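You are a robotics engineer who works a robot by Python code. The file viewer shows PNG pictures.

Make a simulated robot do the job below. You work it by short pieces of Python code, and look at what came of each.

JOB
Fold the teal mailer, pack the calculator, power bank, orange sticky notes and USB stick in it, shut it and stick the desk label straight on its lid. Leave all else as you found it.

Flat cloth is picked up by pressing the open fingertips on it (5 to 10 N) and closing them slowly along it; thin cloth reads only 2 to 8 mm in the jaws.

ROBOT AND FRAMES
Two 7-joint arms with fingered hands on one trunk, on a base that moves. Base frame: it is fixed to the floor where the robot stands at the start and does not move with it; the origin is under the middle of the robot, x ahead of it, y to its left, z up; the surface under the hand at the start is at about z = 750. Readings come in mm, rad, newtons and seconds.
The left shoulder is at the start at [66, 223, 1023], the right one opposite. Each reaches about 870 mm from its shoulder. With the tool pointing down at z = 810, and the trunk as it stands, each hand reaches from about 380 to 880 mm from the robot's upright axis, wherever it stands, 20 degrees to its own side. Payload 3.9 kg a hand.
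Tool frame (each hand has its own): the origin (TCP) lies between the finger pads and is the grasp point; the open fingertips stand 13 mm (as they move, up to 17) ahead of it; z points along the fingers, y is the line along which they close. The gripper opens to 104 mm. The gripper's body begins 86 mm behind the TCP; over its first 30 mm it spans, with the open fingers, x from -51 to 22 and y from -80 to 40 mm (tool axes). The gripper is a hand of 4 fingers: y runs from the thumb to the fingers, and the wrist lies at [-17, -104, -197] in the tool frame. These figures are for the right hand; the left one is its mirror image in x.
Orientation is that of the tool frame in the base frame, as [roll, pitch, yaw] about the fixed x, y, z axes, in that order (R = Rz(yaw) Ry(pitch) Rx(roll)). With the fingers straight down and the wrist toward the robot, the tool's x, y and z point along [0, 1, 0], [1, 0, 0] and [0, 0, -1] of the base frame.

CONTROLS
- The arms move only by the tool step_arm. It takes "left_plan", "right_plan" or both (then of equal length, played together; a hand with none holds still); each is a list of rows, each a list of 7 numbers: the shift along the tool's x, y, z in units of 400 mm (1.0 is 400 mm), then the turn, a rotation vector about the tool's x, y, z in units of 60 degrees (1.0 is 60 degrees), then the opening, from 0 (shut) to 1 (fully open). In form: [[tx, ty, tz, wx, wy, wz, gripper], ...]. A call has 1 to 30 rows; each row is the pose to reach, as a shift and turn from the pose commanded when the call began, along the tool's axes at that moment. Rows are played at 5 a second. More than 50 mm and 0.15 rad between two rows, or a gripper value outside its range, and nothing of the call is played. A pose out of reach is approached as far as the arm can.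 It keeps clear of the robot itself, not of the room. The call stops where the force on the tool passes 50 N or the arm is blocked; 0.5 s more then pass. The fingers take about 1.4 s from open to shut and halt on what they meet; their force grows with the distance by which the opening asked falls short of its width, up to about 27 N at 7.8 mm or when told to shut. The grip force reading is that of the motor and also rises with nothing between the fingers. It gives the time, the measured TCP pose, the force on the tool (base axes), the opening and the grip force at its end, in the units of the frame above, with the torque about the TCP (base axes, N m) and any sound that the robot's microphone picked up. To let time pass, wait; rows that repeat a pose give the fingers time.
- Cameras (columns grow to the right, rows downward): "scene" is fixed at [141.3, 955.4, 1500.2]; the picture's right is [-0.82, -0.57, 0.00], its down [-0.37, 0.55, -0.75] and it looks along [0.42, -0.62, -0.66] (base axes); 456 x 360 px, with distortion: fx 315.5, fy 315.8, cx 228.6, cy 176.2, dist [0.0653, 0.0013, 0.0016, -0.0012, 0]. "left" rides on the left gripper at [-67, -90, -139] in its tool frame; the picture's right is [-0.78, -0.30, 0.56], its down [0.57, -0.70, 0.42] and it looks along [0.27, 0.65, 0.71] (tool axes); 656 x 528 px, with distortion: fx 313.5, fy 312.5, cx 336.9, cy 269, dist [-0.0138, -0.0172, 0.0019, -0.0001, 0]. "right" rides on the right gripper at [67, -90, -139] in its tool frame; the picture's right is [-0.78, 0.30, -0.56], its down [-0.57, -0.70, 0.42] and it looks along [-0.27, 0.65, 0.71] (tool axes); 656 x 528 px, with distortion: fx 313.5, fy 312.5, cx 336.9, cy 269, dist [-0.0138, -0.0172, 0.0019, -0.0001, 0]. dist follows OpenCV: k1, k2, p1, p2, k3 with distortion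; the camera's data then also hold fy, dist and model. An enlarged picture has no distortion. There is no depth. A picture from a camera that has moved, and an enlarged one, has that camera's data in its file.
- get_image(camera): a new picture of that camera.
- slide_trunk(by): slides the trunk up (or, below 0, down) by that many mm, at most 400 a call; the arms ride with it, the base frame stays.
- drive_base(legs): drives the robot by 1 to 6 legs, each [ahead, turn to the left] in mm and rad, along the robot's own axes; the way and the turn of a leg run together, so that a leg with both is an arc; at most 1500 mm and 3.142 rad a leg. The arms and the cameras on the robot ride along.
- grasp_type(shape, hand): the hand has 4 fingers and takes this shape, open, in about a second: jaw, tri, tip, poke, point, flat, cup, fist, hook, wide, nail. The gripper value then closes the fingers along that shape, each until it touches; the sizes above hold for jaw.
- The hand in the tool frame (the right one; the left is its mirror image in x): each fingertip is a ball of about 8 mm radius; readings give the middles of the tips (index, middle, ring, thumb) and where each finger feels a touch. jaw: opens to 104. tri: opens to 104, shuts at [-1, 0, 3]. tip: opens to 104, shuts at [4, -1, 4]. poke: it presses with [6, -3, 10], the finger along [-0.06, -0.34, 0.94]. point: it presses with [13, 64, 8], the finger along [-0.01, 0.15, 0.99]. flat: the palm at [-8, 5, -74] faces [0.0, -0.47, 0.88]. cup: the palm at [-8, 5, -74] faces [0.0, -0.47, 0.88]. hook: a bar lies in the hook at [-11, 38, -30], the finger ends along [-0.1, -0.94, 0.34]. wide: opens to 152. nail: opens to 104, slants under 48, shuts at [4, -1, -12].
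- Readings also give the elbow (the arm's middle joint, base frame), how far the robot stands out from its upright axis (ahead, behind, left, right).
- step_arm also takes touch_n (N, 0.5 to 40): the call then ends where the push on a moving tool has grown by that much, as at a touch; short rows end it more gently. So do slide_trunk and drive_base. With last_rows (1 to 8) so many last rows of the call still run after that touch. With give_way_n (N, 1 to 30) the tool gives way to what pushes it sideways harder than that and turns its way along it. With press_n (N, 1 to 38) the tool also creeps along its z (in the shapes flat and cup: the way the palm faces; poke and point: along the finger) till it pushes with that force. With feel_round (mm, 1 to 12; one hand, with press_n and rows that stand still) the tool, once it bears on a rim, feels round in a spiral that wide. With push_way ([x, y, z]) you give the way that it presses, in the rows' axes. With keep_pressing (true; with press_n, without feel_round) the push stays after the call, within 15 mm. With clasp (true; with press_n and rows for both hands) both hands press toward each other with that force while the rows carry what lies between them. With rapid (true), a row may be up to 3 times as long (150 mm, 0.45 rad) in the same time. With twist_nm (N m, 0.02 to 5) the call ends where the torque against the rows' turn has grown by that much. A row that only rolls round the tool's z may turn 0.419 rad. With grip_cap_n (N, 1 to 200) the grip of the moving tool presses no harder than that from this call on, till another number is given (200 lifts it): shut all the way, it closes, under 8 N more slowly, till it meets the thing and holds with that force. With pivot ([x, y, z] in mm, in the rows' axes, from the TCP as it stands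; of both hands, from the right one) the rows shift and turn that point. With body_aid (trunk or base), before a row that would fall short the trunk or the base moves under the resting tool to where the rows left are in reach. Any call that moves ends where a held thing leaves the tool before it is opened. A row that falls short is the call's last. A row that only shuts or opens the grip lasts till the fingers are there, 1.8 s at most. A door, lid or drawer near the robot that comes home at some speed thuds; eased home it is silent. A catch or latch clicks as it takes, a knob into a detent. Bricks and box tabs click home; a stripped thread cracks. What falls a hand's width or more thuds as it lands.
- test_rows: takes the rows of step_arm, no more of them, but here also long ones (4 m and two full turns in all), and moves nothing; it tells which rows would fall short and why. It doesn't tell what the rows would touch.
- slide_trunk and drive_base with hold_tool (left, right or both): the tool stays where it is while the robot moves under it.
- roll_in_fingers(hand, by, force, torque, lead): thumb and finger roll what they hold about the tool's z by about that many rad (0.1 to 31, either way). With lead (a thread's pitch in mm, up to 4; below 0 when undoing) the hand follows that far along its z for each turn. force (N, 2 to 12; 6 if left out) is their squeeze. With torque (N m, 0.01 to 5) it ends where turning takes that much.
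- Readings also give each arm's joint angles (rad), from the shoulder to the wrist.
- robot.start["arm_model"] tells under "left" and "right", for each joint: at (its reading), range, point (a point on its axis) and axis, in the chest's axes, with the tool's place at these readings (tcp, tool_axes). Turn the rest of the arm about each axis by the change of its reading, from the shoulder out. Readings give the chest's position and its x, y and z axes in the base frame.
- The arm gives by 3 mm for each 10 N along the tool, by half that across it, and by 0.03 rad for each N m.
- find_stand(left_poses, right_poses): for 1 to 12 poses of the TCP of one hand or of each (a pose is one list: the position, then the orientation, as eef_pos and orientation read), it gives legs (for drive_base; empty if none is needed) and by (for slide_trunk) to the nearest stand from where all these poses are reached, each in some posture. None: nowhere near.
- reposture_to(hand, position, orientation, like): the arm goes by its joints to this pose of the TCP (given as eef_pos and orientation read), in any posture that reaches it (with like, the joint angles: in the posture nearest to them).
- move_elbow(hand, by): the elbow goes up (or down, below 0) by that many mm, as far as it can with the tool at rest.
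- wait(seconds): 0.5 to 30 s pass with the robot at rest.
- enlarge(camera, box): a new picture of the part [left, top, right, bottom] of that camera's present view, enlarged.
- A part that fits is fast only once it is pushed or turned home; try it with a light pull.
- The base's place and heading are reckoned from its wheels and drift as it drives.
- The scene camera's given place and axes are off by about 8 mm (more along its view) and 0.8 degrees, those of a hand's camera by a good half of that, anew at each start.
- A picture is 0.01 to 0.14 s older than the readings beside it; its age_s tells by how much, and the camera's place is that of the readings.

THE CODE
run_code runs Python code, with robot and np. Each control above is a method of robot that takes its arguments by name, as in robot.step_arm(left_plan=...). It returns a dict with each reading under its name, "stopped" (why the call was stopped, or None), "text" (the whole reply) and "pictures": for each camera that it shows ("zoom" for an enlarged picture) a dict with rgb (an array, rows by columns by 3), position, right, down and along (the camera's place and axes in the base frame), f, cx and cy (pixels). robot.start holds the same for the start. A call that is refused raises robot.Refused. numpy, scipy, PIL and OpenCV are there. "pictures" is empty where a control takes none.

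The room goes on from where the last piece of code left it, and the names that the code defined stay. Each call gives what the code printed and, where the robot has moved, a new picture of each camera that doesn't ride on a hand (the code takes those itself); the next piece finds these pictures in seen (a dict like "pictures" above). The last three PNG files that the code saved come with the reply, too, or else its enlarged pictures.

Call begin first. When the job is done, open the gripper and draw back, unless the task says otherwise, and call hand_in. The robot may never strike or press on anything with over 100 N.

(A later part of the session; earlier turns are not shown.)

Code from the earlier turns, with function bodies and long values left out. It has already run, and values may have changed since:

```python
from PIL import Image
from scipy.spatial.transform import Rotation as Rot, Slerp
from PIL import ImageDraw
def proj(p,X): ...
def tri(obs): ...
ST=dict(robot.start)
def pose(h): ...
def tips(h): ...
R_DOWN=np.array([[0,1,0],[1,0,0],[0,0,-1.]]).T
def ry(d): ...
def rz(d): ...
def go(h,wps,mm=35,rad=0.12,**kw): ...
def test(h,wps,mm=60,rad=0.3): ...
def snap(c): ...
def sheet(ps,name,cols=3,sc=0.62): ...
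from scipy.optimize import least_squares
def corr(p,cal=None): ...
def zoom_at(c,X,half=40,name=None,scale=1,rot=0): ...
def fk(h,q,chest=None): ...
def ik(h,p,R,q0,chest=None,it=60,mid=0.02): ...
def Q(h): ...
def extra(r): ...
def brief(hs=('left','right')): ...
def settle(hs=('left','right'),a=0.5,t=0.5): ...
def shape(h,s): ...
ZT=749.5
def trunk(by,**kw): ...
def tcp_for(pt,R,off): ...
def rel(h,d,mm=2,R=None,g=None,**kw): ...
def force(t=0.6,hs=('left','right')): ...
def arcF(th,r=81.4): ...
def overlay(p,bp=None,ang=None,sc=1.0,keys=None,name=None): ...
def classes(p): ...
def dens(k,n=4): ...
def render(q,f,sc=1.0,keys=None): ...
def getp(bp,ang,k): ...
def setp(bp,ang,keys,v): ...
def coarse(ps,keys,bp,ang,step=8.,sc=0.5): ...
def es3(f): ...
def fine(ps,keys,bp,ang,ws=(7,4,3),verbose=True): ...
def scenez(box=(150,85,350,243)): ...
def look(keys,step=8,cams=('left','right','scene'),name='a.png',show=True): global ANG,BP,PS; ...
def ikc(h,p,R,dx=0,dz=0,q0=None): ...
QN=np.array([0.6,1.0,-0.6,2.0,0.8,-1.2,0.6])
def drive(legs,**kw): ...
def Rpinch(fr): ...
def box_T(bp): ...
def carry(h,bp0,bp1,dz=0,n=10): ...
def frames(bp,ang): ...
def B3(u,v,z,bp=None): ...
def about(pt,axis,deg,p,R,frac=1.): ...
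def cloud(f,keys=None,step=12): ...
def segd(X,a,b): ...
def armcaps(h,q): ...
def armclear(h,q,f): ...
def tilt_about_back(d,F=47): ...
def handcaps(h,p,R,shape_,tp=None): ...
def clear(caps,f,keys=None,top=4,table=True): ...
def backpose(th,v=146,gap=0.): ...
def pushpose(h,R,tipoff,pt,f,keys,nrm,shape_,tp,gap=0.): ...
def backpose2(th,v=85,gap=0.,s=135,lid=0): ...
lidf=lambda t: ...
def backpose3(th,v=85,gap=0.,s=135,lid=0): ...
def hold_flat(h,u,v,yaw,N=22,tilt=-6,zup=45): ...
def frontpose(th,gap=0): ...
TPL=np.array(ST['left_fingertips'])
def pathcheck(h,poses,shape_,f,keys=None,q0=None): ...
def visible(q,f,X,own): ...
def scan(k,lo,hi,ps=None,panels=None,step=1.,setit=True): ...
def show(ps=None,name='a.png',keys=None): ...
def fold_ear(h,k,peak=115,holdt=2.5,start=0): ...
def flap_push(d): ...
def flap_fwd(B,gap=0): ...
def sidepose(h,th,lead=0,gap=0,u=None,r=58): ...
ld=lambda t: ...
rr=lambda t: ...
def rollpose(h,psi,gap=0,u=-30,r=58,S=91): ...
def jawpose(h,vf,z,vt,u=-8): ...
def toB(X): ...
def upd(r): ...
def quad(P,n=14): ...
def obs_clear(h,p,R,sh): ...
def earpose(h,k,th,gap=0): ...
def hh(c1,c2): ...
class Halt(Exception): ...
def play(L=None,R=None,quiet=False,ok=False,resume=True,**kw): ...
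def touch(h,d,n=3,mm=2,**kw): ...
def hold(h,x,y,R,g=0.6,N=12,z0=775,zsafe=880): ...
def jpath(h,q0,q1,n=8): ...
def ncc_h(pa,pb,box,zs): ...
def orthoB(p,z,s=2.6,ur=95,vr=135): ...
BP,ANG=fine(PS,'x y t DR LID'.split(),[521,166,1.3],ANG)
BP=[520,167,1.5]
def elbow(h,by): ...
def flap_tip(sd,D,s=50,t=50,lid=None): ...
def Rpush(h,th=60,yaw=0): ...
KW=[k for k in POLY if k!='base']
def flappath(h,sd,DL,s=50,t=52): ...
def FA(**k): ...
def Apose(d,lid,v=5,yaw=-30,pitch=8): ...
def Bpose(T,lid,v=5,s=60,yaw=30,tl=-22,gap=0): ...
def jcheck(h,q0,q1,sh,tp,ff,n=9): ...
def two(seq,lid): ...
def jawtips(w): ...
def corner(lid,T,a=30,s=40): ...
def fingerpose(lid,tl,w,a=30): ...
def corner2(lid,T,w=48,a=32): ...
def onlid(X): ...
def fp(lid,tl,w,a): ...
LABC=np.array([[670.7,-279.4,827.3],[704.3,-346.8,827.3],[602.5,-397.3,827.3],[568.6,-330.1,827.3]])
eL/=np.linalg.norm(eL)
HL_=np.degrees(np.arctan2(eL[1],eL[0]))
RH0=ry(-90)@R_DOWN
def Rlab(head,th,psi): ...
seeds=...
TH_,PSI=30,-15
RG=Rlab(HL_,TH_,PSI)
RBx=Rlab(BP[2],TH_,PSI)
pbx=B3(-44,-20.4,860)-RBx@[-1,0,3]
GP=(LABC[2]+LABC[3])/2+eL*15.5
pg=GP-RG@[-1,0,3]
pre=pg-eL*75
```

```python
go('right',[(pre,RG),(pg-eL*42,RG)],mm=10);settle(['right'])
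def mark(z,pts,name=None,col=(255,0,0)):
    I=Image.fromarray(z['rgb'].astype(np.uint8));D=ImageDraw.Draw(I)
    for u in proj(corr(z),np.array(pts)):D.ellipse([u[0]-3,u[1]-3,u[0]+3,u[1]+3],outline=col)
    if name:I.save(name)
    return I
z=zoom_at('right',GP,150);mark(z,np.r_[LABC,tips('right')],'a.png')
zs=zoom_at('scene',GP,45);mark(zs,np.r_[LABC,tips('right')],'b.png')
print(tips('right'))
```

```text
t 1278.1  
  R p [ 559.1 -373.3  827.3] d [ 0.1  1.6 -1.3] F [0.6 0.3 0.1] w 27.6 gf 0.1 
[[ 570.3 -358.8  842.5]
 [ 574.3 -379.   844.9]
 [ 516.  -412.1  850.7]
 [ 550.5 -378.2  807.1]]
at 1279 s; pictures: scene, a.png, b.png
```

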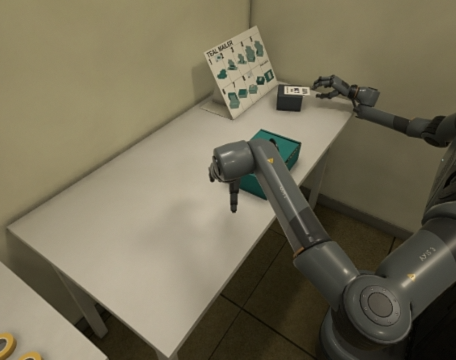

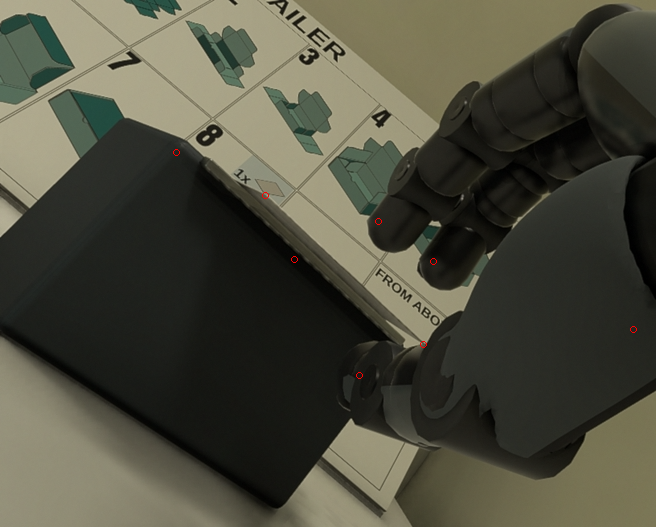

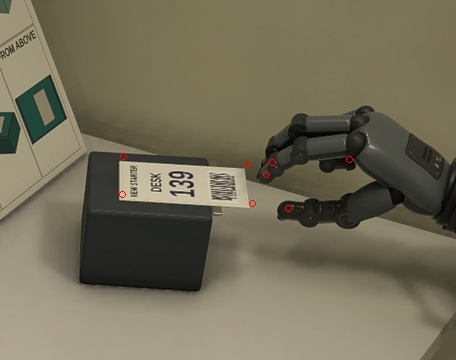

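```python
go('right',[(pg+[0,0,1.5],RG)],mm=5,touch_n=3,ok=True);settle(['right'],a=0)
z=zoom_at('right',GP,130);mark(z,np.r_[LABC,tips('right')],'a.png')
zs=zoom_at('scene',GP,38);mark(zs,np.r_[LABC,tips('right')],'b.png')
def onlab(X):
    d=np.array(X)-(LABC[2]+LABC[3])/2;return np.round(np.c_[d@eL,d@np.cross([0,0,1],eL),d[:,2]],1)
print(onlab(tips('right')))
```

```text
t 1280.9  the right forearm leant on something, up to 8 N
  R p [ 594.8 -358.4  829.5] d [-1.8 -2.1 -0.6] F [ 0.2 -0.5 -0.6] w 27.6 gf 0.1 
[[ 27.7   8.8  17.4]
 [ 22.2 -11.1  19.9]
 [-44.7 -14.5  26.2]
 [  1.1   0.1 -17.8]]
at 1281 s; pictures: scene, a.png, b.png
```

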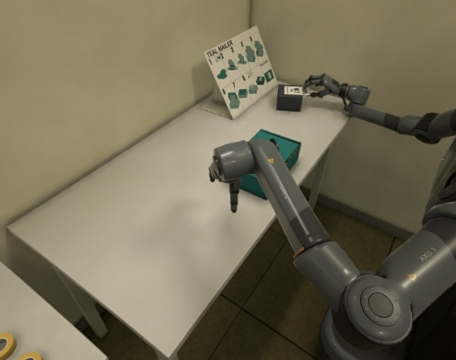

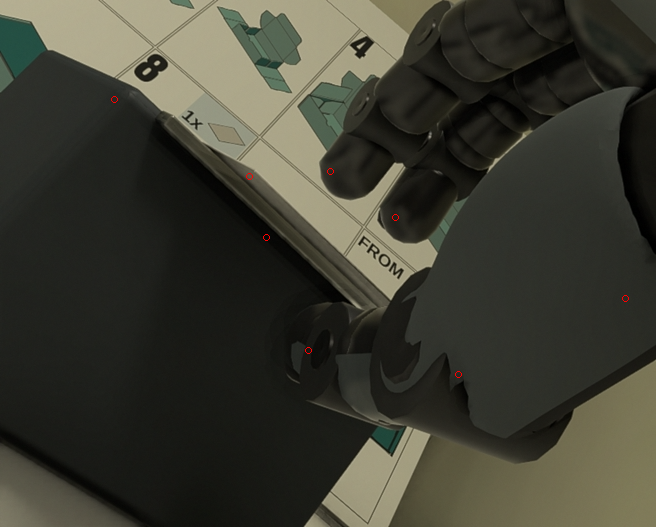

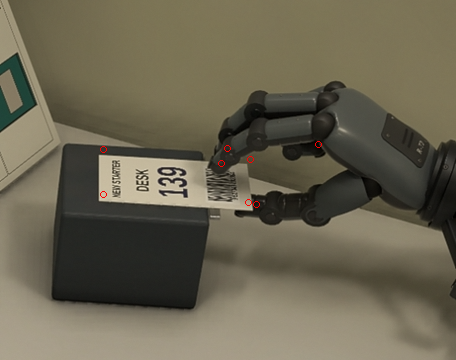

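```python
r=upd(robot.wait(seconds=0.5));print(extra(r),r['stopped'])
P_,R_,pts_,ax_=fk('right',Q('right'));print(np.round(Q('right'),2));print(np.round(pts_));print(np.round(ax_,2))
zs=zoom_at('scene',[380,-420,820],60,'b.png')
```

```text
the right forearm leant on something, up to 7 N None
[ 0.3  0.7  0.1  0.9 -0.5  0.7  1. ]
[[ -17.    7. 1069.]
 [ -12.  -63. 1070.]
 [  10. -118. 1006.]
 [  89. -246.  868.]
 [ 175. -304.  825.]
 [ 383. -424.  838.]
 [ 436. -410.  846.]]
[[-0.  -1.   0.3]
 [-1.  -0.1 -0.3]
 [ 0.2 -0.6 -0.7]
 [-0.2 -0.8  0.6]
 [ 0.9 -0.4 -0.2]
 [-0.  -0.4  0.9]
 [ 1.   0.2  0.1]]
at 1282 s; pictures: scene, b.png
```

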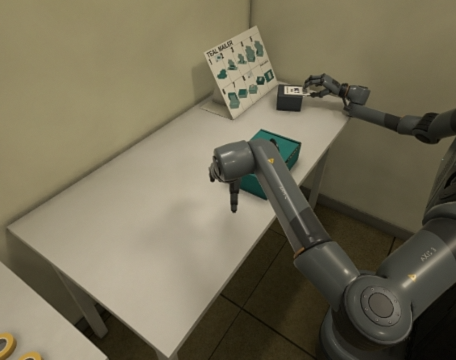

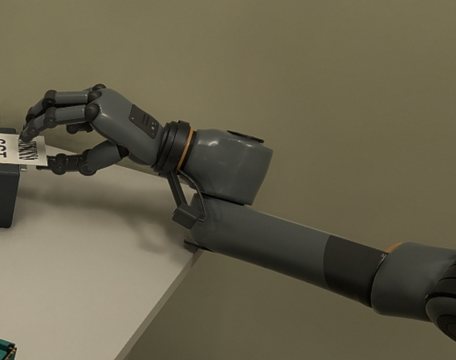

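```python
go('right',[(pg-eL*25+[0,0,5],RG)],mm=8,ok=True)
elbow('right',110)
def foreend(h,q):
    P_,R_,pts_,ax_=fk(h,q);return pts_[5]-(55 if h=='right' else 55)*ax_[5],ax_[5],pts_[3]
print(foreend('right',Q('right')))
q,e,m,el=ik('right',pg,RG,Q('right'),mid=0);print(np.round(q,2),foreend('right',q))
zs=zoom_at('scene',[380,-420,820],60,'b.png')
```

```text
t 1283.1  the right forearm leant on something, up to 7 N
  R p [ 574.9 -367.6  831.2] d [ 0.7 -0.2 -2.4] F [-0.4  0.5 -0.3] w 27.6 gf 0.0 
elbow None  [56.3, -328.0, 972.7] [0.24, 1.25, -0.65, 1.25, 0.85, 0.68, 0.34]
(array([ 353.2, -386.6,  815.4]), array([ 0.2, -0.9,  0.5]), array([  53.7, -328.5,  971.1]))
[ 0.3  1.2 -0.7  1.2  0.8  0.7  0.3] (array([ 375. , -375. ,  810.3]), array([ 0.2, -0.9,  0.5]), array([  72.6, -319.4,  961.2]))
at 1285 s; pictures: scene, b.png
```

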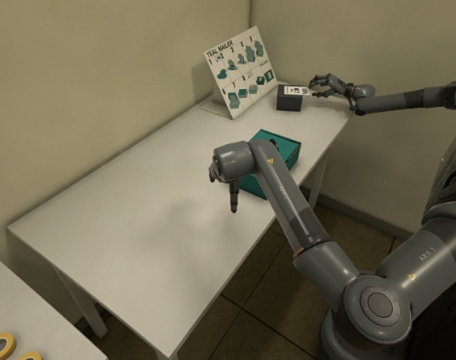

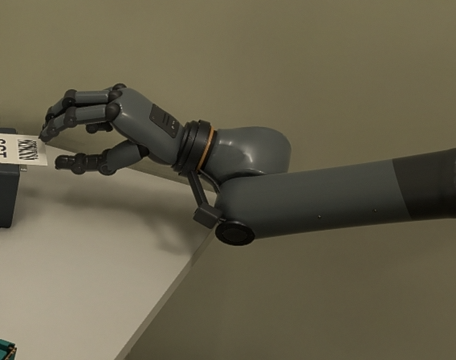

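```python
r=upd(robot.wait(seconds=0.5));print('extra:',extra(r))
go('right',[(pg+eL*1.5+[0,0,1.5],RG)],mm=5,touch_n=3,ok=True);r=settle(['right'],a=0);print('extra:',extra(r))
print(onlab(tips('right')),foreend('right',Q('right')))
z=zoom_at('right',GP,130);mark(z,np.r_[LABC,tips('right')],'a.png')
zs=zoom_at('scene',GP,38,'b.png')
```

```text
extra: 
t 1287.3  
  R p [ 597.3 -355.   828.6] d [-0.7  0.6 -1.5] F [-0.2  0.3  0.5] w 27.6 gf 0.1 
extra: 
[[ 31.1  10.6  16.4]
 [ 25.6  -9.2  18.9]
 [-41.3 -12.8  25.1]
 [  4.5   2.  -18.8]] (array([ 375.6, -374.1,  811.3]), array([ 0.2, -0.9,  0.5]), array([  72.4, -319.3,  960.9]))
at 1288 s; pictures: scene, a.png, b.png
```

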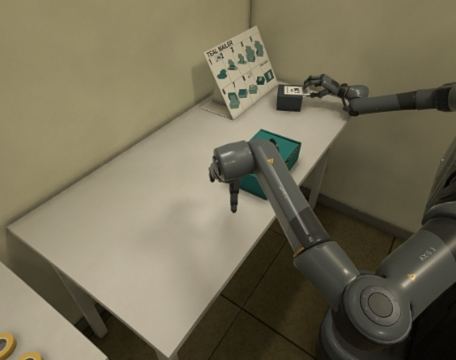

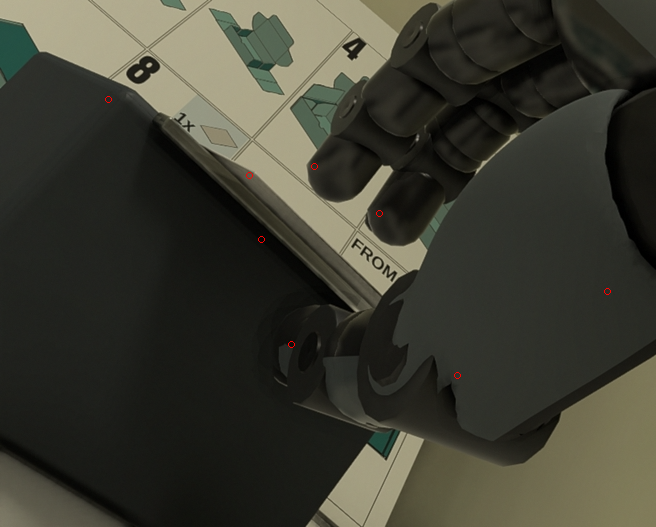

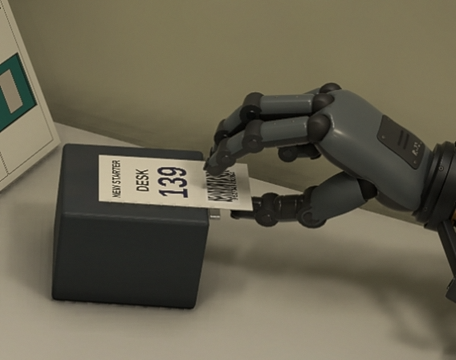

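```python
go('right',[(pg+eL*2+[0,0,2.5],RG)],quiet=True)
r=go('right',[(None,None,0.0)],grip_cap_n=6,ok=True);r=go('right',[(None,None,0.0)]*8,ok=True)
print(onlab(tips('right')),ST['right_fingertips'])
z=zoom_at('right',GP,130);mark(z,np.r_[LABC,tips('right')],'a.png')
zs=zoom_at('scene',GP,38,'b.png')
```

```text
t 1289.9  
  R p [ 599.  -354.5  830.9] d [ 0.6  0.9 -0.2] F [-0.3  0.   0.9] w 0.6 gf 6.4 {'idx': [605.0, -344.6, 828.1], 'mid': [610.5, -358.7, 829.4], 'th': [587.3, -357.3, 829.5]}
t 1291.7  
  R p [ 599.1 -354.3  830.8] d [ 0.7  1.1 -0.3] F [-0.1  0.2  1.3] w 1.9 gf 6.0 {'idx': [604.3, -345.0, 828.3], 'mid': [610.7, -360.1, 828.3], 'th': [586.8, -357.4, 828.5]}
[[ 25.3   8.3   7.3]
 [ 19.9  -8.9   8.9]
 [-46.6 -10.   33.4]
 [ 14.    2.6  -6.1]] [[7.2, 7.8, 4.1], [-10.8, 6.5, 3.3], [-29.9, -5.6, -63.9], [0.9, -9.5, 2.7]]
at 1292 s; pictures: scene, a.png, b.png
```

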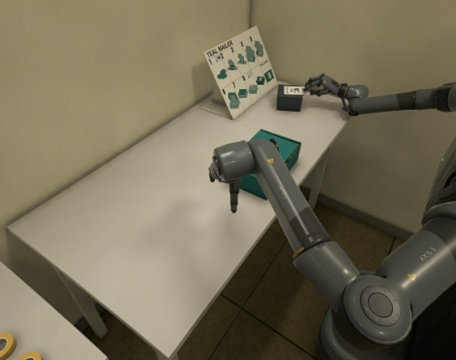

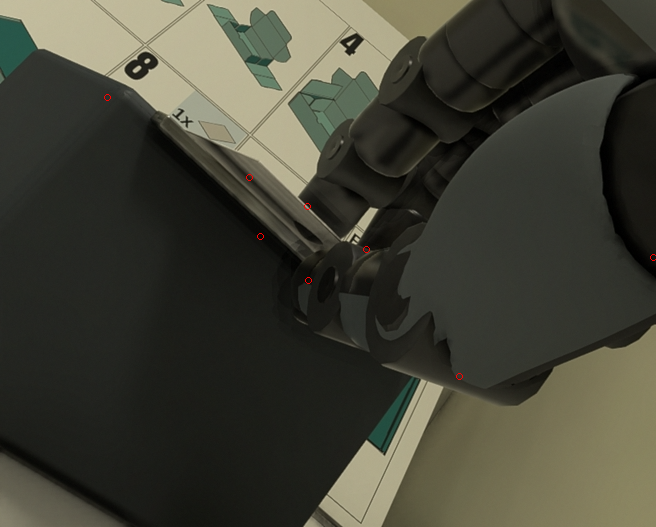

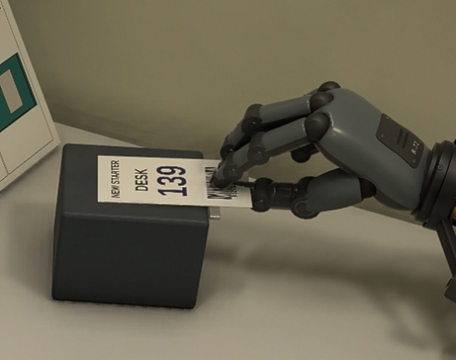

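```python
HOLDING=True
r=rel('right',[0,0,10],mm=2,touch_n=3,ok=True);force(hs=['right'])
z=zoom_at('right',GP,150);mark(z,np.r_[LABC],'a.png')
zs=zoom_at('scene',GP,38,'b.png')
```

```text
t 1293.2  
  R p [ 597.  -354.8  839.6] d [-1.4  0.6 -1.5] F [ 0.1 -0.1  0.7] w 1.7 gf 6.3 {'idx': [600.6, -346.1, 836.8], 'mid': [602.7, -364.3, 838.2], 'th': [589.3, -358.2, 838.3]}
  R p [ 597.  -354.8  839.5] d [-1.4  0.6 -1.6] F [-1.1  0.8 -0.3] w 1.5 gf 6.1 {'idx': [601.2, -346.0, 836.3], 'mid': [602.3, -363.7, 837.3], 'th': [588.2, -357.6, 838.1]}
at 1294 s; pictures: scene, a.png, b.png
```

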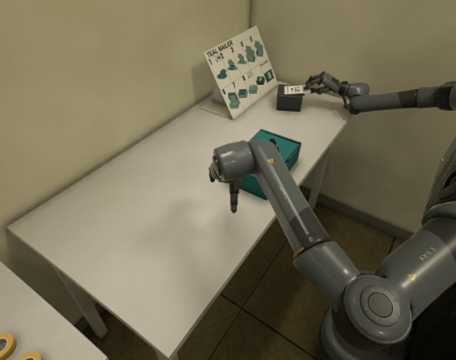

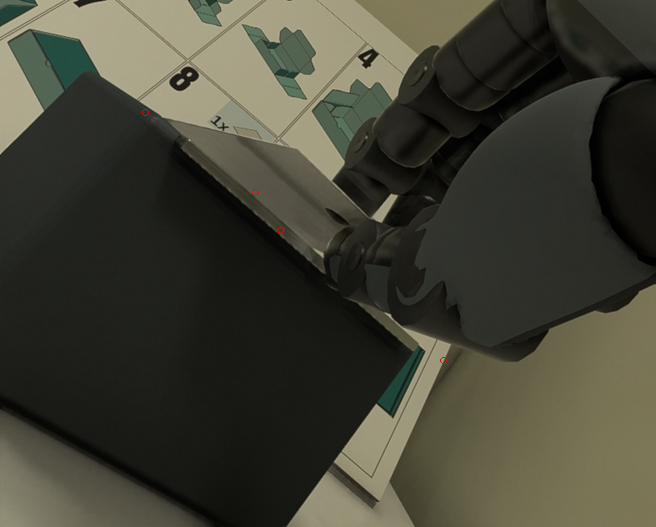

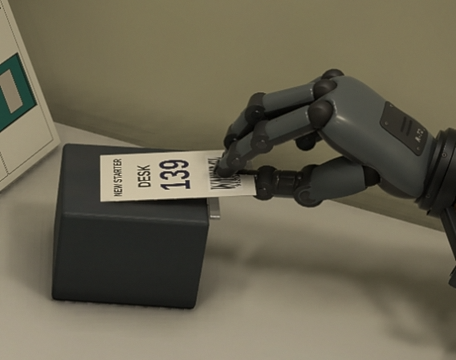

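```python
r=rel('right',eL*4+[0,0,30],mm=4,touch_n=3,ok=True)
zs=zoom_at('scene',GP+[0,0,20],38);a=Image.fromarray(zs['rgb'].astype(np.uint8))
r=rel('right',eL*2+[0,0,50],mm=5,touch_n=3,ok=True);force(1.0,hs=['right'])
z=zoom_at('right',pose('right')[0]+eL*20,220,'a.png')
zs=zoom_at('scene',GP+[0,0,40],38);sheet([a,Image.fromarray(zs['rgb'].astype(np.uint8))],'b.png',2,1)
```

```text
t 1296.1  
  R p [ 601.7 -351.8  869.8] d [-0.3  1.8 -1.3] F [ 0.1 -1.  -0.2] w 0.0 gf 5.7 {'idx': [603.7, -344.5, 865.9], 'mid': [605.9, -361.8, 868.4], 'th': [603.1, -352.9, 867.0]}
t 1298.8  
  R p [ 603.5 -351.9  919.9] d [-0.3  0.8 -1.2] F [-0.2 -0.9  0.1] w 0.0 gf 6.4 {'idx': [604.4, -345.6, 915.2], 'mid': [606.2, -362.5, 918.7], 'th': [604.2, -353.5, 917.8]}
  R p [ 603.6 -351.8  919.8] d [-0.2  0.9 -1.3] F [-0.2  0.1  0.4] w 0.0 gf 6.3 {'idx': [604.1, -343.7, 915.7], 'mid': [606.4, -363.0, 918.4], 'th': [605.7, -352.5, 916.4]}
at 1300 s; pictures: scene, a.png, b.png
```

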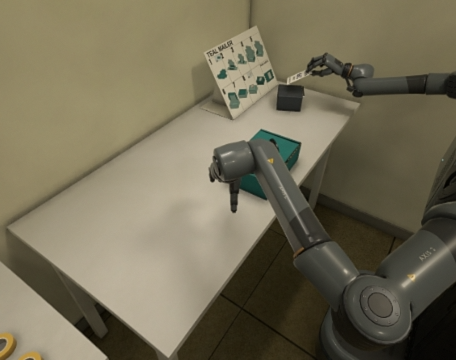

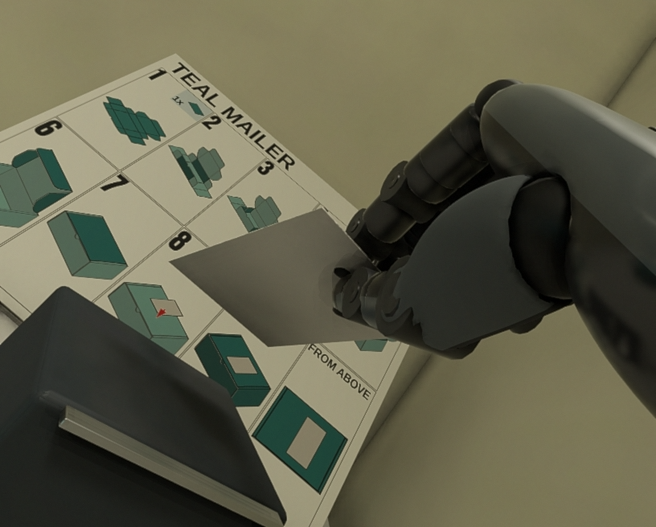

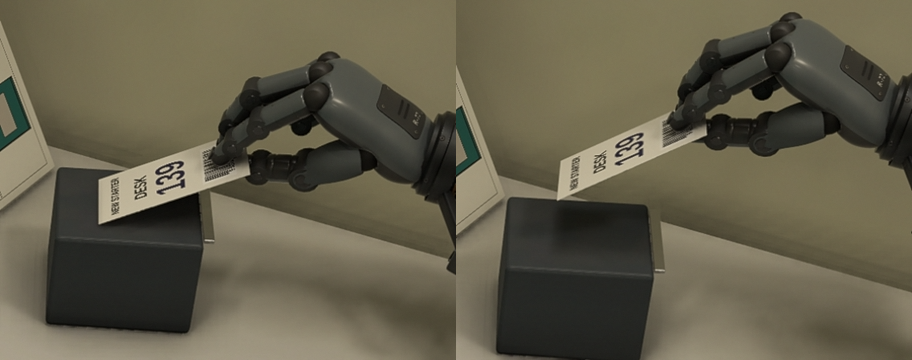

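```python
LW2,LL2=37.7,57.0
LM=np.array([[LL2,LW2,0],[LL2,-LW2,0],[-LL2,-LW2,0],[-LL2,LW2,0]])
def fitlab(obs,c0,R0,extra_=None):
    def res(v):
        R=Rot.from_rotvec(v[3:]).as_matrix()@R0;X=LM@R.T+c0+v[:3];o=[v[:3]*.01,v[3:]*.5]
        for q,i,uv in obs:o.append((proj(q,X[i])[0]-uv)*min(1,600/q['f']))
        if extra_:o.append(extra_(X,R))
        return np.concatenate(o)
    s=least_squares(res,np.zeros(6));R=Rot.from_rotvec(s.x[3:]).as_matrix()@R0
    return c0+s.x[:3],R,np.round(s.fun[6:],1)
pT,RT_=pose('right');q_=corr(z);pin=pT+RT_@[-1,0,3]
R0=rz(HL_)@ry(32)
def ex(X,R):
    e=np.array([proj(q_,X[1])[0],proj(q_,X[2])[0]]);d=(e[1]-e[0])/np.linalg.norm(e[1]-e[0]);w=np.array([362,341.5])-e[0]
    return np.array([(d[0]*w[1]-d[1]*w[0])*.8,(pin-X.mean(0))@R[:,2]*.5])
cL,RL_,rs=fitlab([(q_,0,np.array([169,261.5])),(q_,1,np.array([269,346.5])),(q_,3,np.array([324,208]))],pin+R0@[40,0,0],R0,ex)
print(np.round(cL,1),rs,'heading/pitch/roll',np.round(Rot.from_matrix(RL_).as_euler('ZYX',degrees=True),1),'pinch on label',np.round(RL_.T@(pin-cL),1))
LIN=(RT_.T@(cL-pT),RT_.T@RL_)
def labpose(h='right'):
    p,R=pose(h);return p+R@LIN[0],R@LIN[1]
def hand_for(c,Rl): R=Rl@LIN[1].T;return c-R@LIN[0],R
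Rl=rz(BP[2])@ry(32);cov=B3(0,-20.4,900)
pov,Rov=hand_for(cov,Rl);print(np.round(pov))
WT=[(np.array([560,-330,950.]),RG),(np.array([500,-100,950.]),Rlab(13,30,-15)),(pov,Rov),(pov-[0,0,45],Rov)]
print(test('right',WT)['text'][:600])
```

```text
[ 636.3 -339.4  897.2] [ 0.3 -0.1 -0.2  0.4  0.   0.1  0.7  1. ] heading/pitch/roll [25.5 30.1  3.4] pinch on label [-38.8   1.3   2. ]
[494. 146. 924.]
every row is in reach
right fingertips at the last pose, as now bent (base frame): [[502.0, 153.0, 877.0], [497.0, 136.0, 880.0], [434.0, 132.0, 911.0], [493.0, 145.0, 868.0]]
every row is in reach
right fingertips at the last pose, as now bent (base frame): [[502.0, 153.0, 877.0], [497.0, 136.0, 880.0], [434.0, 132.0, 911.0], [493.0, 145.0, 868.0]]
at 1300 s; pictures: scene
```

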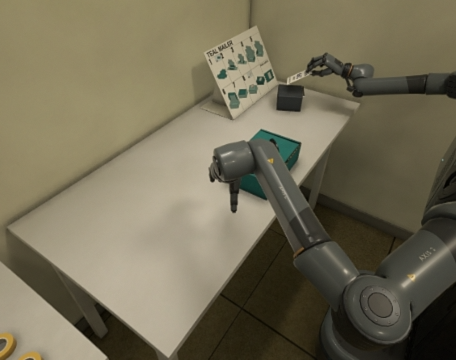

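```python
Rl=rz(BP[2])@ry(30);pov,Rov=hand_for(cov,Rl);WT[2]=(pov,Rov)
go('right',WT[:3],mm=20,rad=0.06);settle(['right']);print(np.round(Q('right'),2),ST['right_elbow'],foreend('right',Q('right'))[0])
look('x y t',step=0)
```

```text
t 1306.5  
  R p [493.9 146.6 919.9] d [ 0.5  0.6 -2.5] F [-0.4 -0.5  0.9] w 0.0 gf 6.0 {'idx': [498.2, 153.6, 915.5], 'mid': [492.2, 135.7, 918.5], 'th': [495.2, 144.6, 916.6]}
[ 0.3  0.2 -0.8  1.8 -1.2 -1.1  1.1] [94.1, -95.5, 800.4] [280.9 177.6 872.5]
fit x=528.9 y=162.9 t=1.4 [159, 0, 57] 0.32
at 1307 s; pictures: scene, a.png
```

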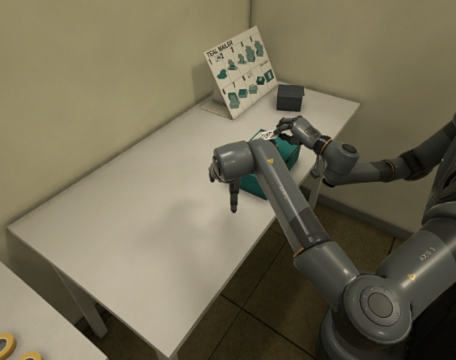

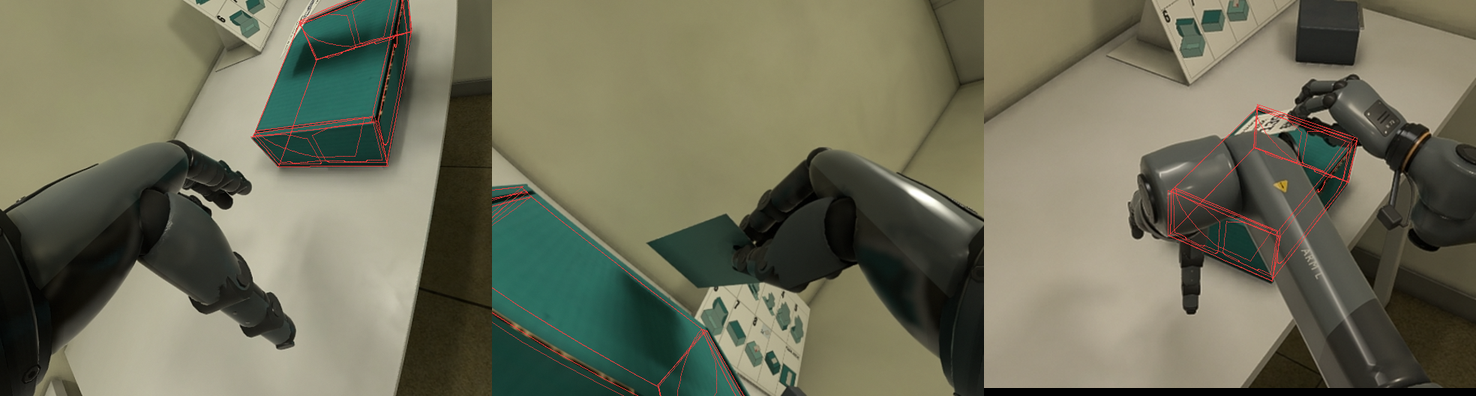

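```python
RB=rz(BP[2]);shape('left','point')
RPp=RB@rz(-68)@ry(-5)@R_DOWN
pv=tcp_for(B3(45,65,905),RPp,TPL[0]);pp=tcp_for(B3(45,-20,841),RPp,TPL[0])
pR,RR_=hand_for(B3(0,-20.4,845),rz(BP[2])@ry(15))
cR=handcaps('right',*pose('right'),'jaw');cR2=handcaps('right',pR,RR_,'jaw')
print(hh(handcaps('left',pv,RPp,'point',TPL),cR),hh(handcaps('left',pp,RPp,'point',TPL),cR2),clear(cR2,FA(),KW,top=5))
print(test('left',[(pv,RPp),(pp,RPp)])['text'][:200])
go('left',[(pv+[0,60,10],RPp),(pv,RPp)],mm=25);settle(['left'])
p=snap('left');Image.fromarray(p['rgb'].astype(np.uint8)).save('a.png')
zl=zoom_at('left',B3(0,-20,860),170,'b.png')
```

```text
(86, 'idx', 'idx') (44, 'th', 'idx') th:1(F) th0:5(F) idx:21(LID) mid:23(LID) ring:31(F)
every row is in reach
left fingertips at the last pose, as now bent (base frame): [[575.0, 144.0, 842.0], [567.0, 223.0, 887.0], [583.0, 234.0, 892.0], [554.0, 172.0, 865.0]]
every row is in reach
left fingertips at the last pose, as now bent (base frame): [[575.0, 144.0, 842.0], [567.0, 223.0, 887.0], [583.0, 234.0, 892.0], [554.0, 172.0, 865.0]]
t 1310.7  
  L p [559.8 291.5 899.1] d [ 0.5 -0.3 -0.8] F [0.7 0.4 0.1] w 95.9 gf 0.0
at 1311 s; pictures: scene, a.png, b.png
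```

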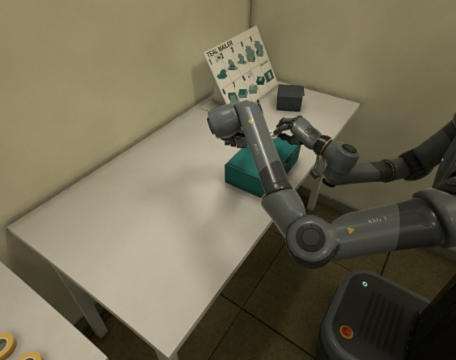

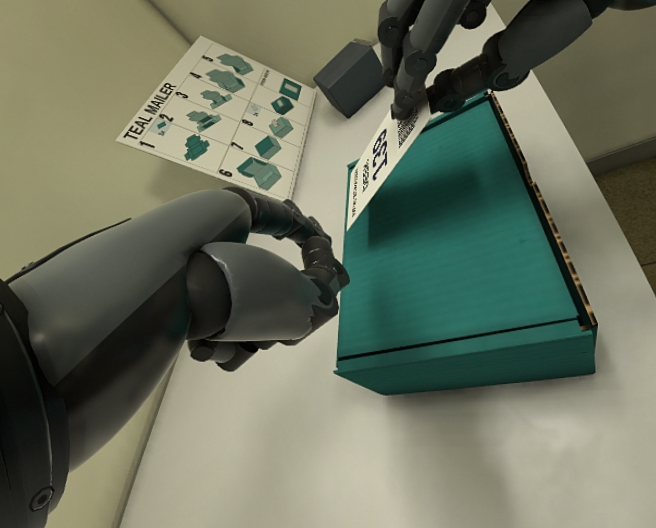

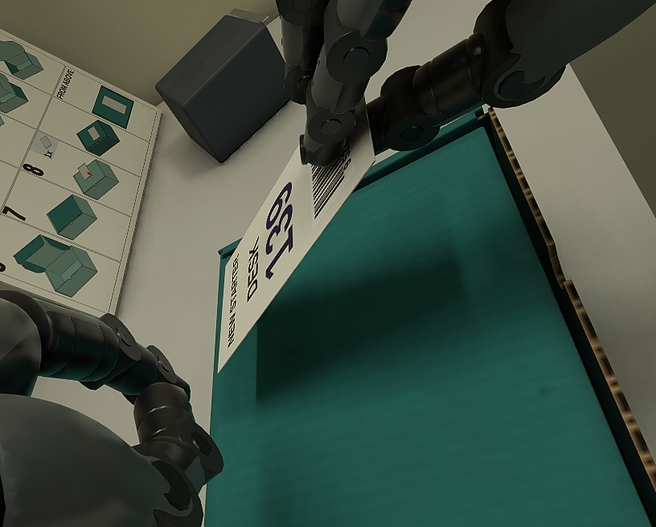

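```python
zr=zoom_at('right',labpose()[0],170,'a.png')
c_,R_=labpose();XL=LM@R_.T+c_
print(np.round(proj(corr(zr),XL)),np.round(proj(corr(zl),XL)))
BP0=list(BP)
for cams in(('left',),('left','scene')):
    ps=[scenez() if c=='scene' else snap(c) for c in cams];fine(ps,['x','y','t'],BP0,ANG)
sheet([overlay(snap('left'),keys=['LID','SL','HL','SR','HR','F','B']),overlay(snap('right'),keys=['LID','SL','HL','SR','HR','F','B'])],'b.png',2,1)
zr=zoom_at('right',labpose()[0],170,'a.png')
```

```text
[[175. 217.]
 [306. 328.]
 [527. 314.]
 [377. 149.]] [[218. 363.]
 [224. 257.]
 [359.  37.]
 [383. 144.]]
fit x=527.5 y=164.0 t=1.4 [56] 0.49
fit x=527.6 y=164.2 t=1.5 [58, 68] 0.38
at 1311 s; pictures: b.png, a.png
```

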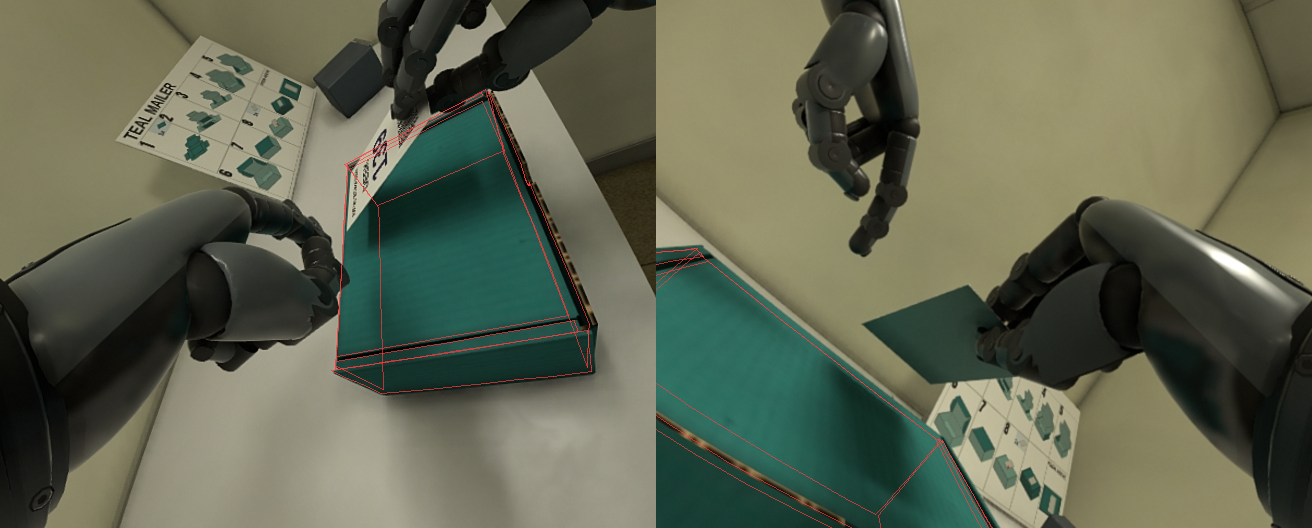

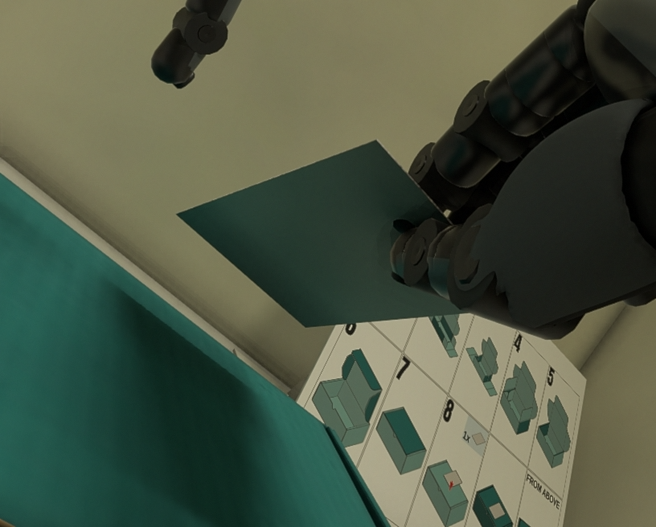

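```python
ql_,qr_=corr(zl),corr(zr)
oR=[(qr_,0,np.array([177,214.])),(qr_,1,np.array([305,327.])),(qr_,3,np.array([376.5,140.]))]
oL=[(ql_,0,np.array([219.5,373.])),(ql_,1,np.array([224,269.])),(ql_,3,np.array([375,161.]))]
for nm,o in(('R',oR),('L',oL),('both',oR+oL)):
    c1,R1,rs=fitlab(o,c_,R_);print(nm,np.round(toB(c1),1),np.round(Rot.from_matrix(R1).as_euler('ZYX',degrees=True),1),rs)
for i in range(3):print(np.round(toB(tri([(qr_,oR[i][2]),(ql_,oL[i][2])])[0]),1),np.round(tri([(qr_,oR[i][2]),(ql_,oL[i][2])])[1],1))
zb=zoom_at('left',B3(0,10,832),215)
I=orthoB(zb,82,s=4,ur=105,vr=140);I.save('b.png')
```

```text
R [  3.  -19.1 149. ] [ 0.8 30.8  0.7] [-0. -0.  0.  0.  0.  0.]
L [  4.4 -20.4 141.6] [ 2.3 30.5  0.4] [-0.  0.  0. -0.  0. -0.]
both [  2.  -17.2 147.3] [ 0.8 30.5  0.5] [-6.8  0.5 -4.7  0.6 -8.   1.5 -4.5 -4.9 -0.7 -7.6 -1.  -9.4]
[ 49.9  20.6 118.7] [2.6 2.6]
[ 51.2 -55.1 117.3] [3. 3.]
[-46.7  21.4 176.3] [2.4 2.4]
at 1311 s; pictures: b.png
```

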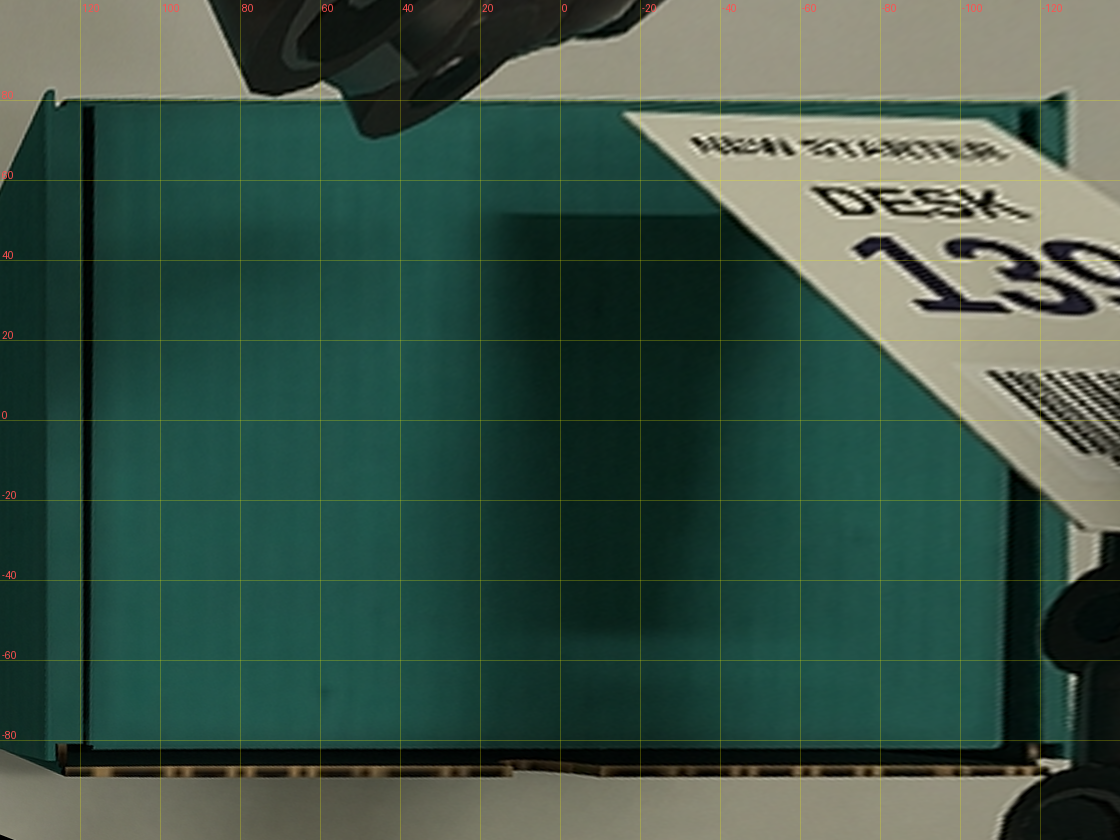

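```python
c1,R1,rs=fitlab(oR,c_,R_);R1=rz(0.6)@R1;c1=c1+RB@[0.7,-0.3,0]
pT,RT_=pose('right');LIN=(RT_.T@(c1-pT),RT_.T@R1)
def lab_at(pitch,dz,du=0,dv=0,dy=0):
    Rl=rz(BP[2]+dy)@ry(pitch);far=B3(56+du,-19+dv,ZT+82.5+dz);return hand_for(far-Rl@[LL2,0,0],Rl)
print(clear(handcaps('right',*lab_at(19,0),'jaw'),FA(),KW,top=4))
go('right',[lab_at(19,22),lab_at(19,7)],mm=4,rad=0.03);settle(['right'],a=0,t=0.8)
c_,R_=labpose();print('far edge',np.round(toB(c_+R_@[LL2,0,0]),1),np.round(Rot.from_matrix(R_).as_euler('ZYX',degrees=True),1))
zl=zoom_at('left',B3(0,-10,840),190);zr=zoom_at('right',labpose()[0],190)
sheet([Image.fromarray(zl['rgb'].astype(np.uint8)),Image.fromarray(zr['rgb'].astype(np.uint8))],'a.png',2,1)
orthoB(zl,86,s=4,ur=105,vr=140).save('b.png')
```

```text
th:9(F) th0:11(F) idx:26(LID) mid:29(LID)
t 1314.5  
  R p [489.4 146.1 869.5] d [ 0.3 -0.4 -0.8] F [ 0.9 -0.3  0.6] w 0.0 gf 6.0 {'idx': [493.2, 153.0, 866.4], 'mid': [487.8, 136.0, 867.3], 'th': [491.5, 144.6, 866.4]}
far edge [ 56.4 -19.6  88.6] [ 1.3 19.  -0. ]
at 1315 s; pictures: scene, a.png, b.png
```

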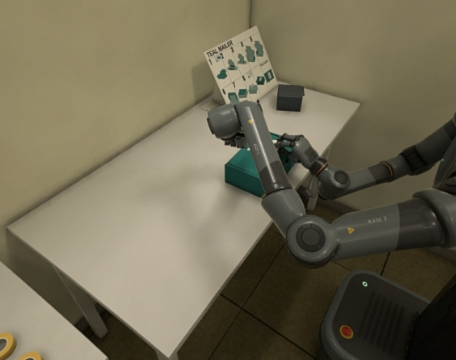

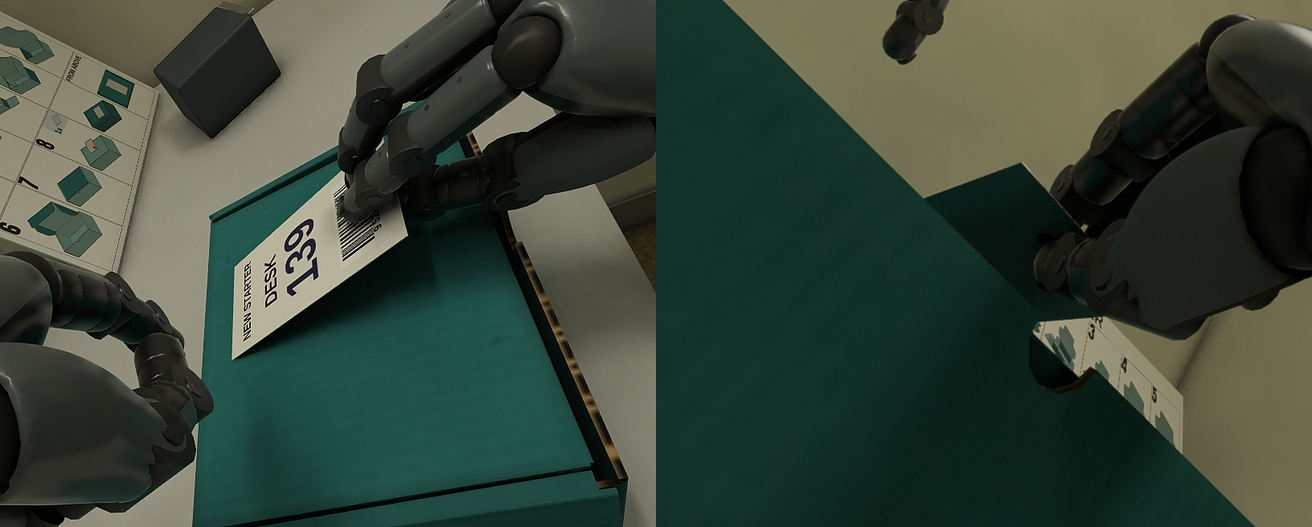

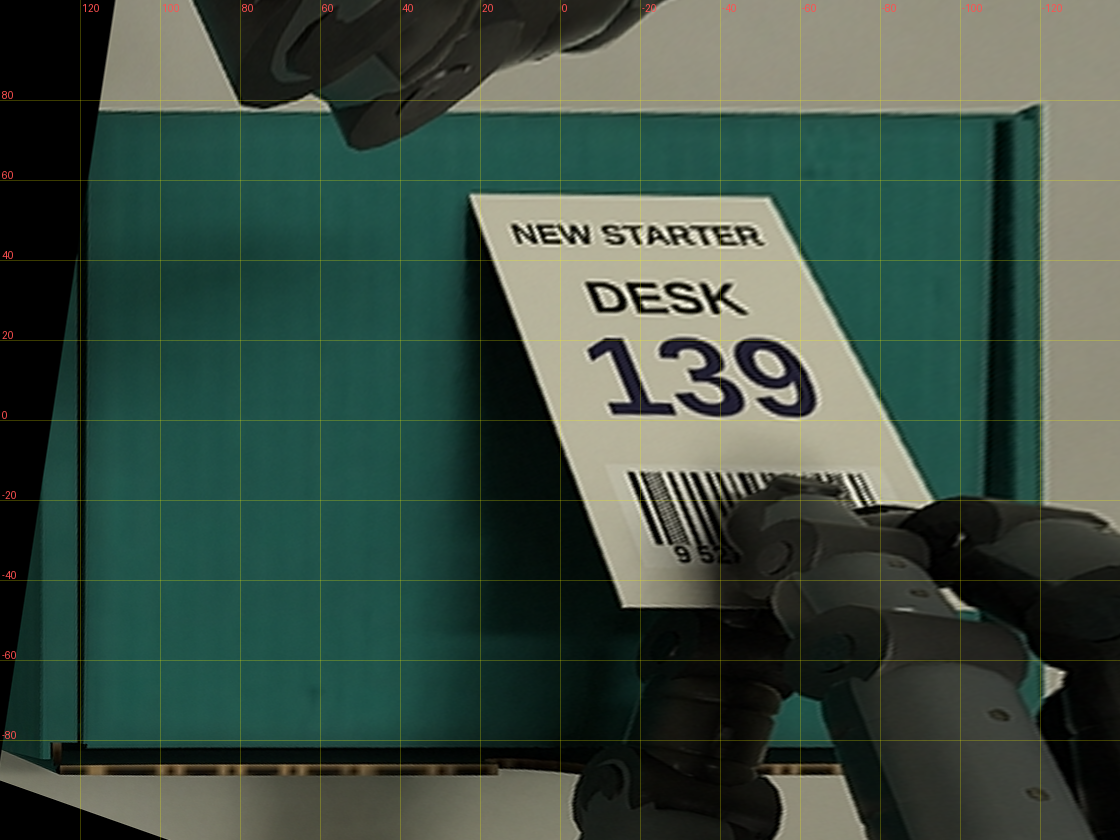

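```python
go('right',[lab_at(19,7.5,-0.7,-2)],quiet=True);settle(['right'],a=0)
go('right',[lab_at(18.5,3.5,-0.7,-2)],mm=2);settle(['right'],a=0,t=0.8)
c_,R_=labpose();print('far edge',np.round(toB(c_+R_@[LL2,0,0]),1),np.round(Rot.from_matrix(R_).as_euler('ZYX',degrees=True),1))
zl=zoom_at('left',B3(0,-10,840),190,'a.png')
orthoB(zl,82.5,s=4,ur=105,vr=140).save('b.png')
```

```text
t 1317.3  
  R p [488.7 144.4 864.4] d [ 0.5 -0.1 -1.6] F [ 0.2 -0.5 -0.1] w 0.0 gf 6.1 {'idx': [493.0, 150.9, 860.6], 'mid': [487.5, 133.8, 862.0], 'th': [491.4, 143.3, 862.5]}
far edge [ 55.5 -21.2  84.7] [ 1.4 18.5 -0. ]
at 1318 s; pictures: scene, a.png, b.png
```

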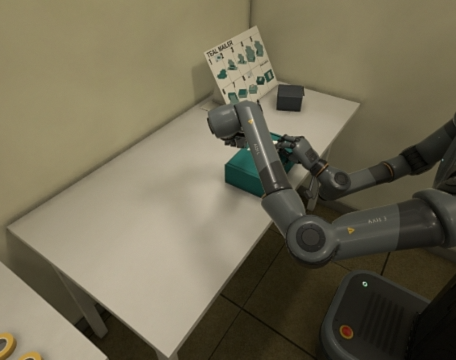

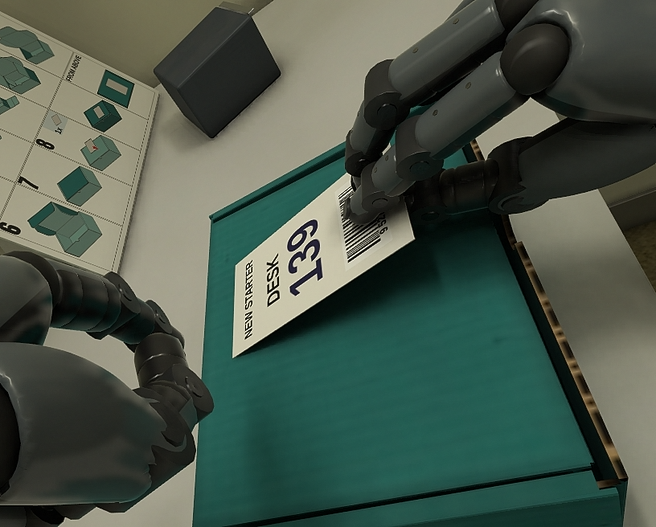

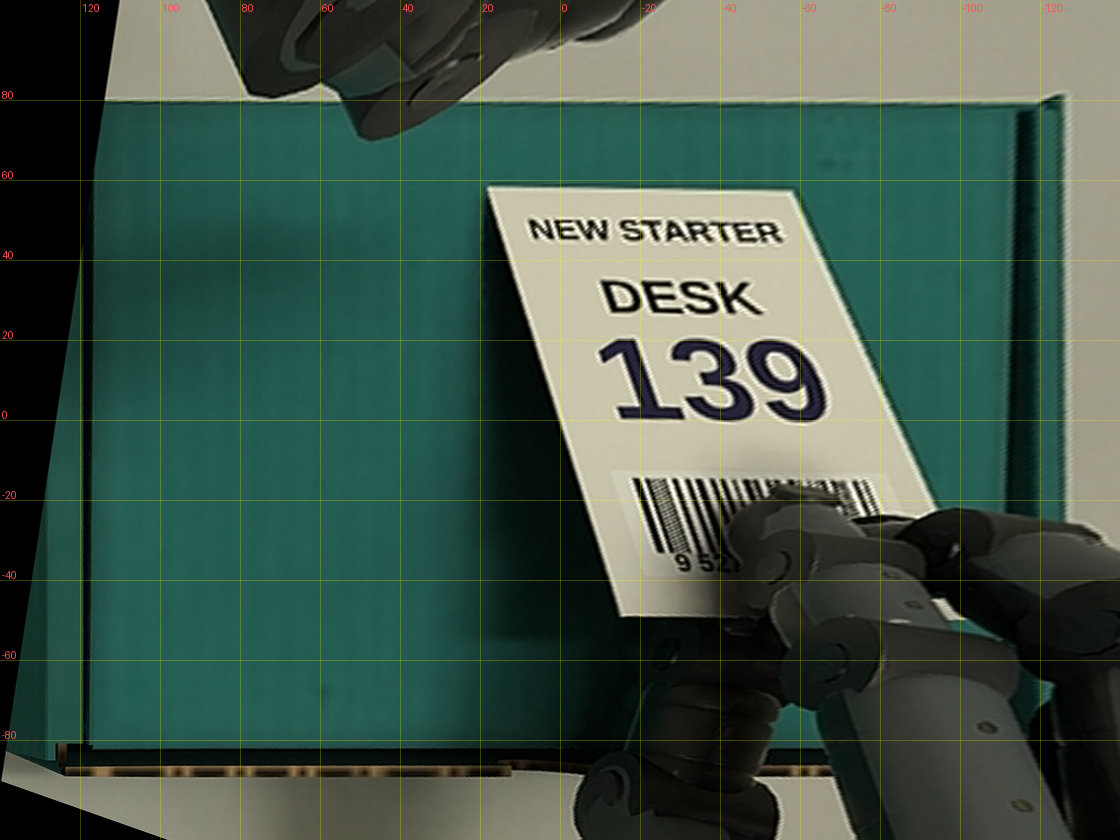

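```python
TPn=np.array(ST['left_fingertips'],float);print(TPn[0])
pp=tcp_for(B3(47,-20,ZT+105),RPp,TPL[0])
print(hh(handcaps('left',pp-[0,0,12],RPp,'point',TPL),handcaps('right',*pose('right'),'jaw')))
go('left',[(pp+[0,0,25],RPp),(pp,RPp)],mm=12);settle(['left']);print(toB(tips('left')[0]))
r=touch('left',[0,0,-18],n=2.5,mm=1.5);force();print(toB(tips('left')[0]))
zl=zoom_at('left',B3(0,-20,840),220,'a.png')
```

```text
[-12.1  63.3  -0.8]
(47, 'th', 'idx')
t 1320.6  
  L p [563.1 208.5 849.7] d [-0.3  1.6  0.3] F [ 0.4 -0.4  0.8] w 95.9 gf 0.0 
[ 47.7 -18.5 105.8]
t 1323.7 STOP: stopped in row 11 (left hand): the force on the tool changed by as much as was asked; the commanded pose now l 
  L p [564.4 208.3 837.9] d [0. 0. 0.] F [0.9 0.7 2. ] w 0.1 gf 0.0 {'idx': [576.5, 145.1, 837.1]}
  L p [564.4 208.1 837.9] d [ 0.  -0.2  0. ] F [-0.5  0.1  2.3] w 0.1 gf 0.0 {'idx': [576.7, 146.2, 837.5]}
  R p [488.3 144.4 864.8] d [ 0.1 -0.1 -1.2] F [ 0.3  0.9 -0.6] w 0.0 gf 5.9 {'idx': [492.3, 150.2, 860.9], 'mid': [487.8, 133.6, 863.1], 'th': [490.7, 142.3, 861.7]}
[ 48.6 -19.4  93.8]
at 1324 s; pictures: scene, a.png
```

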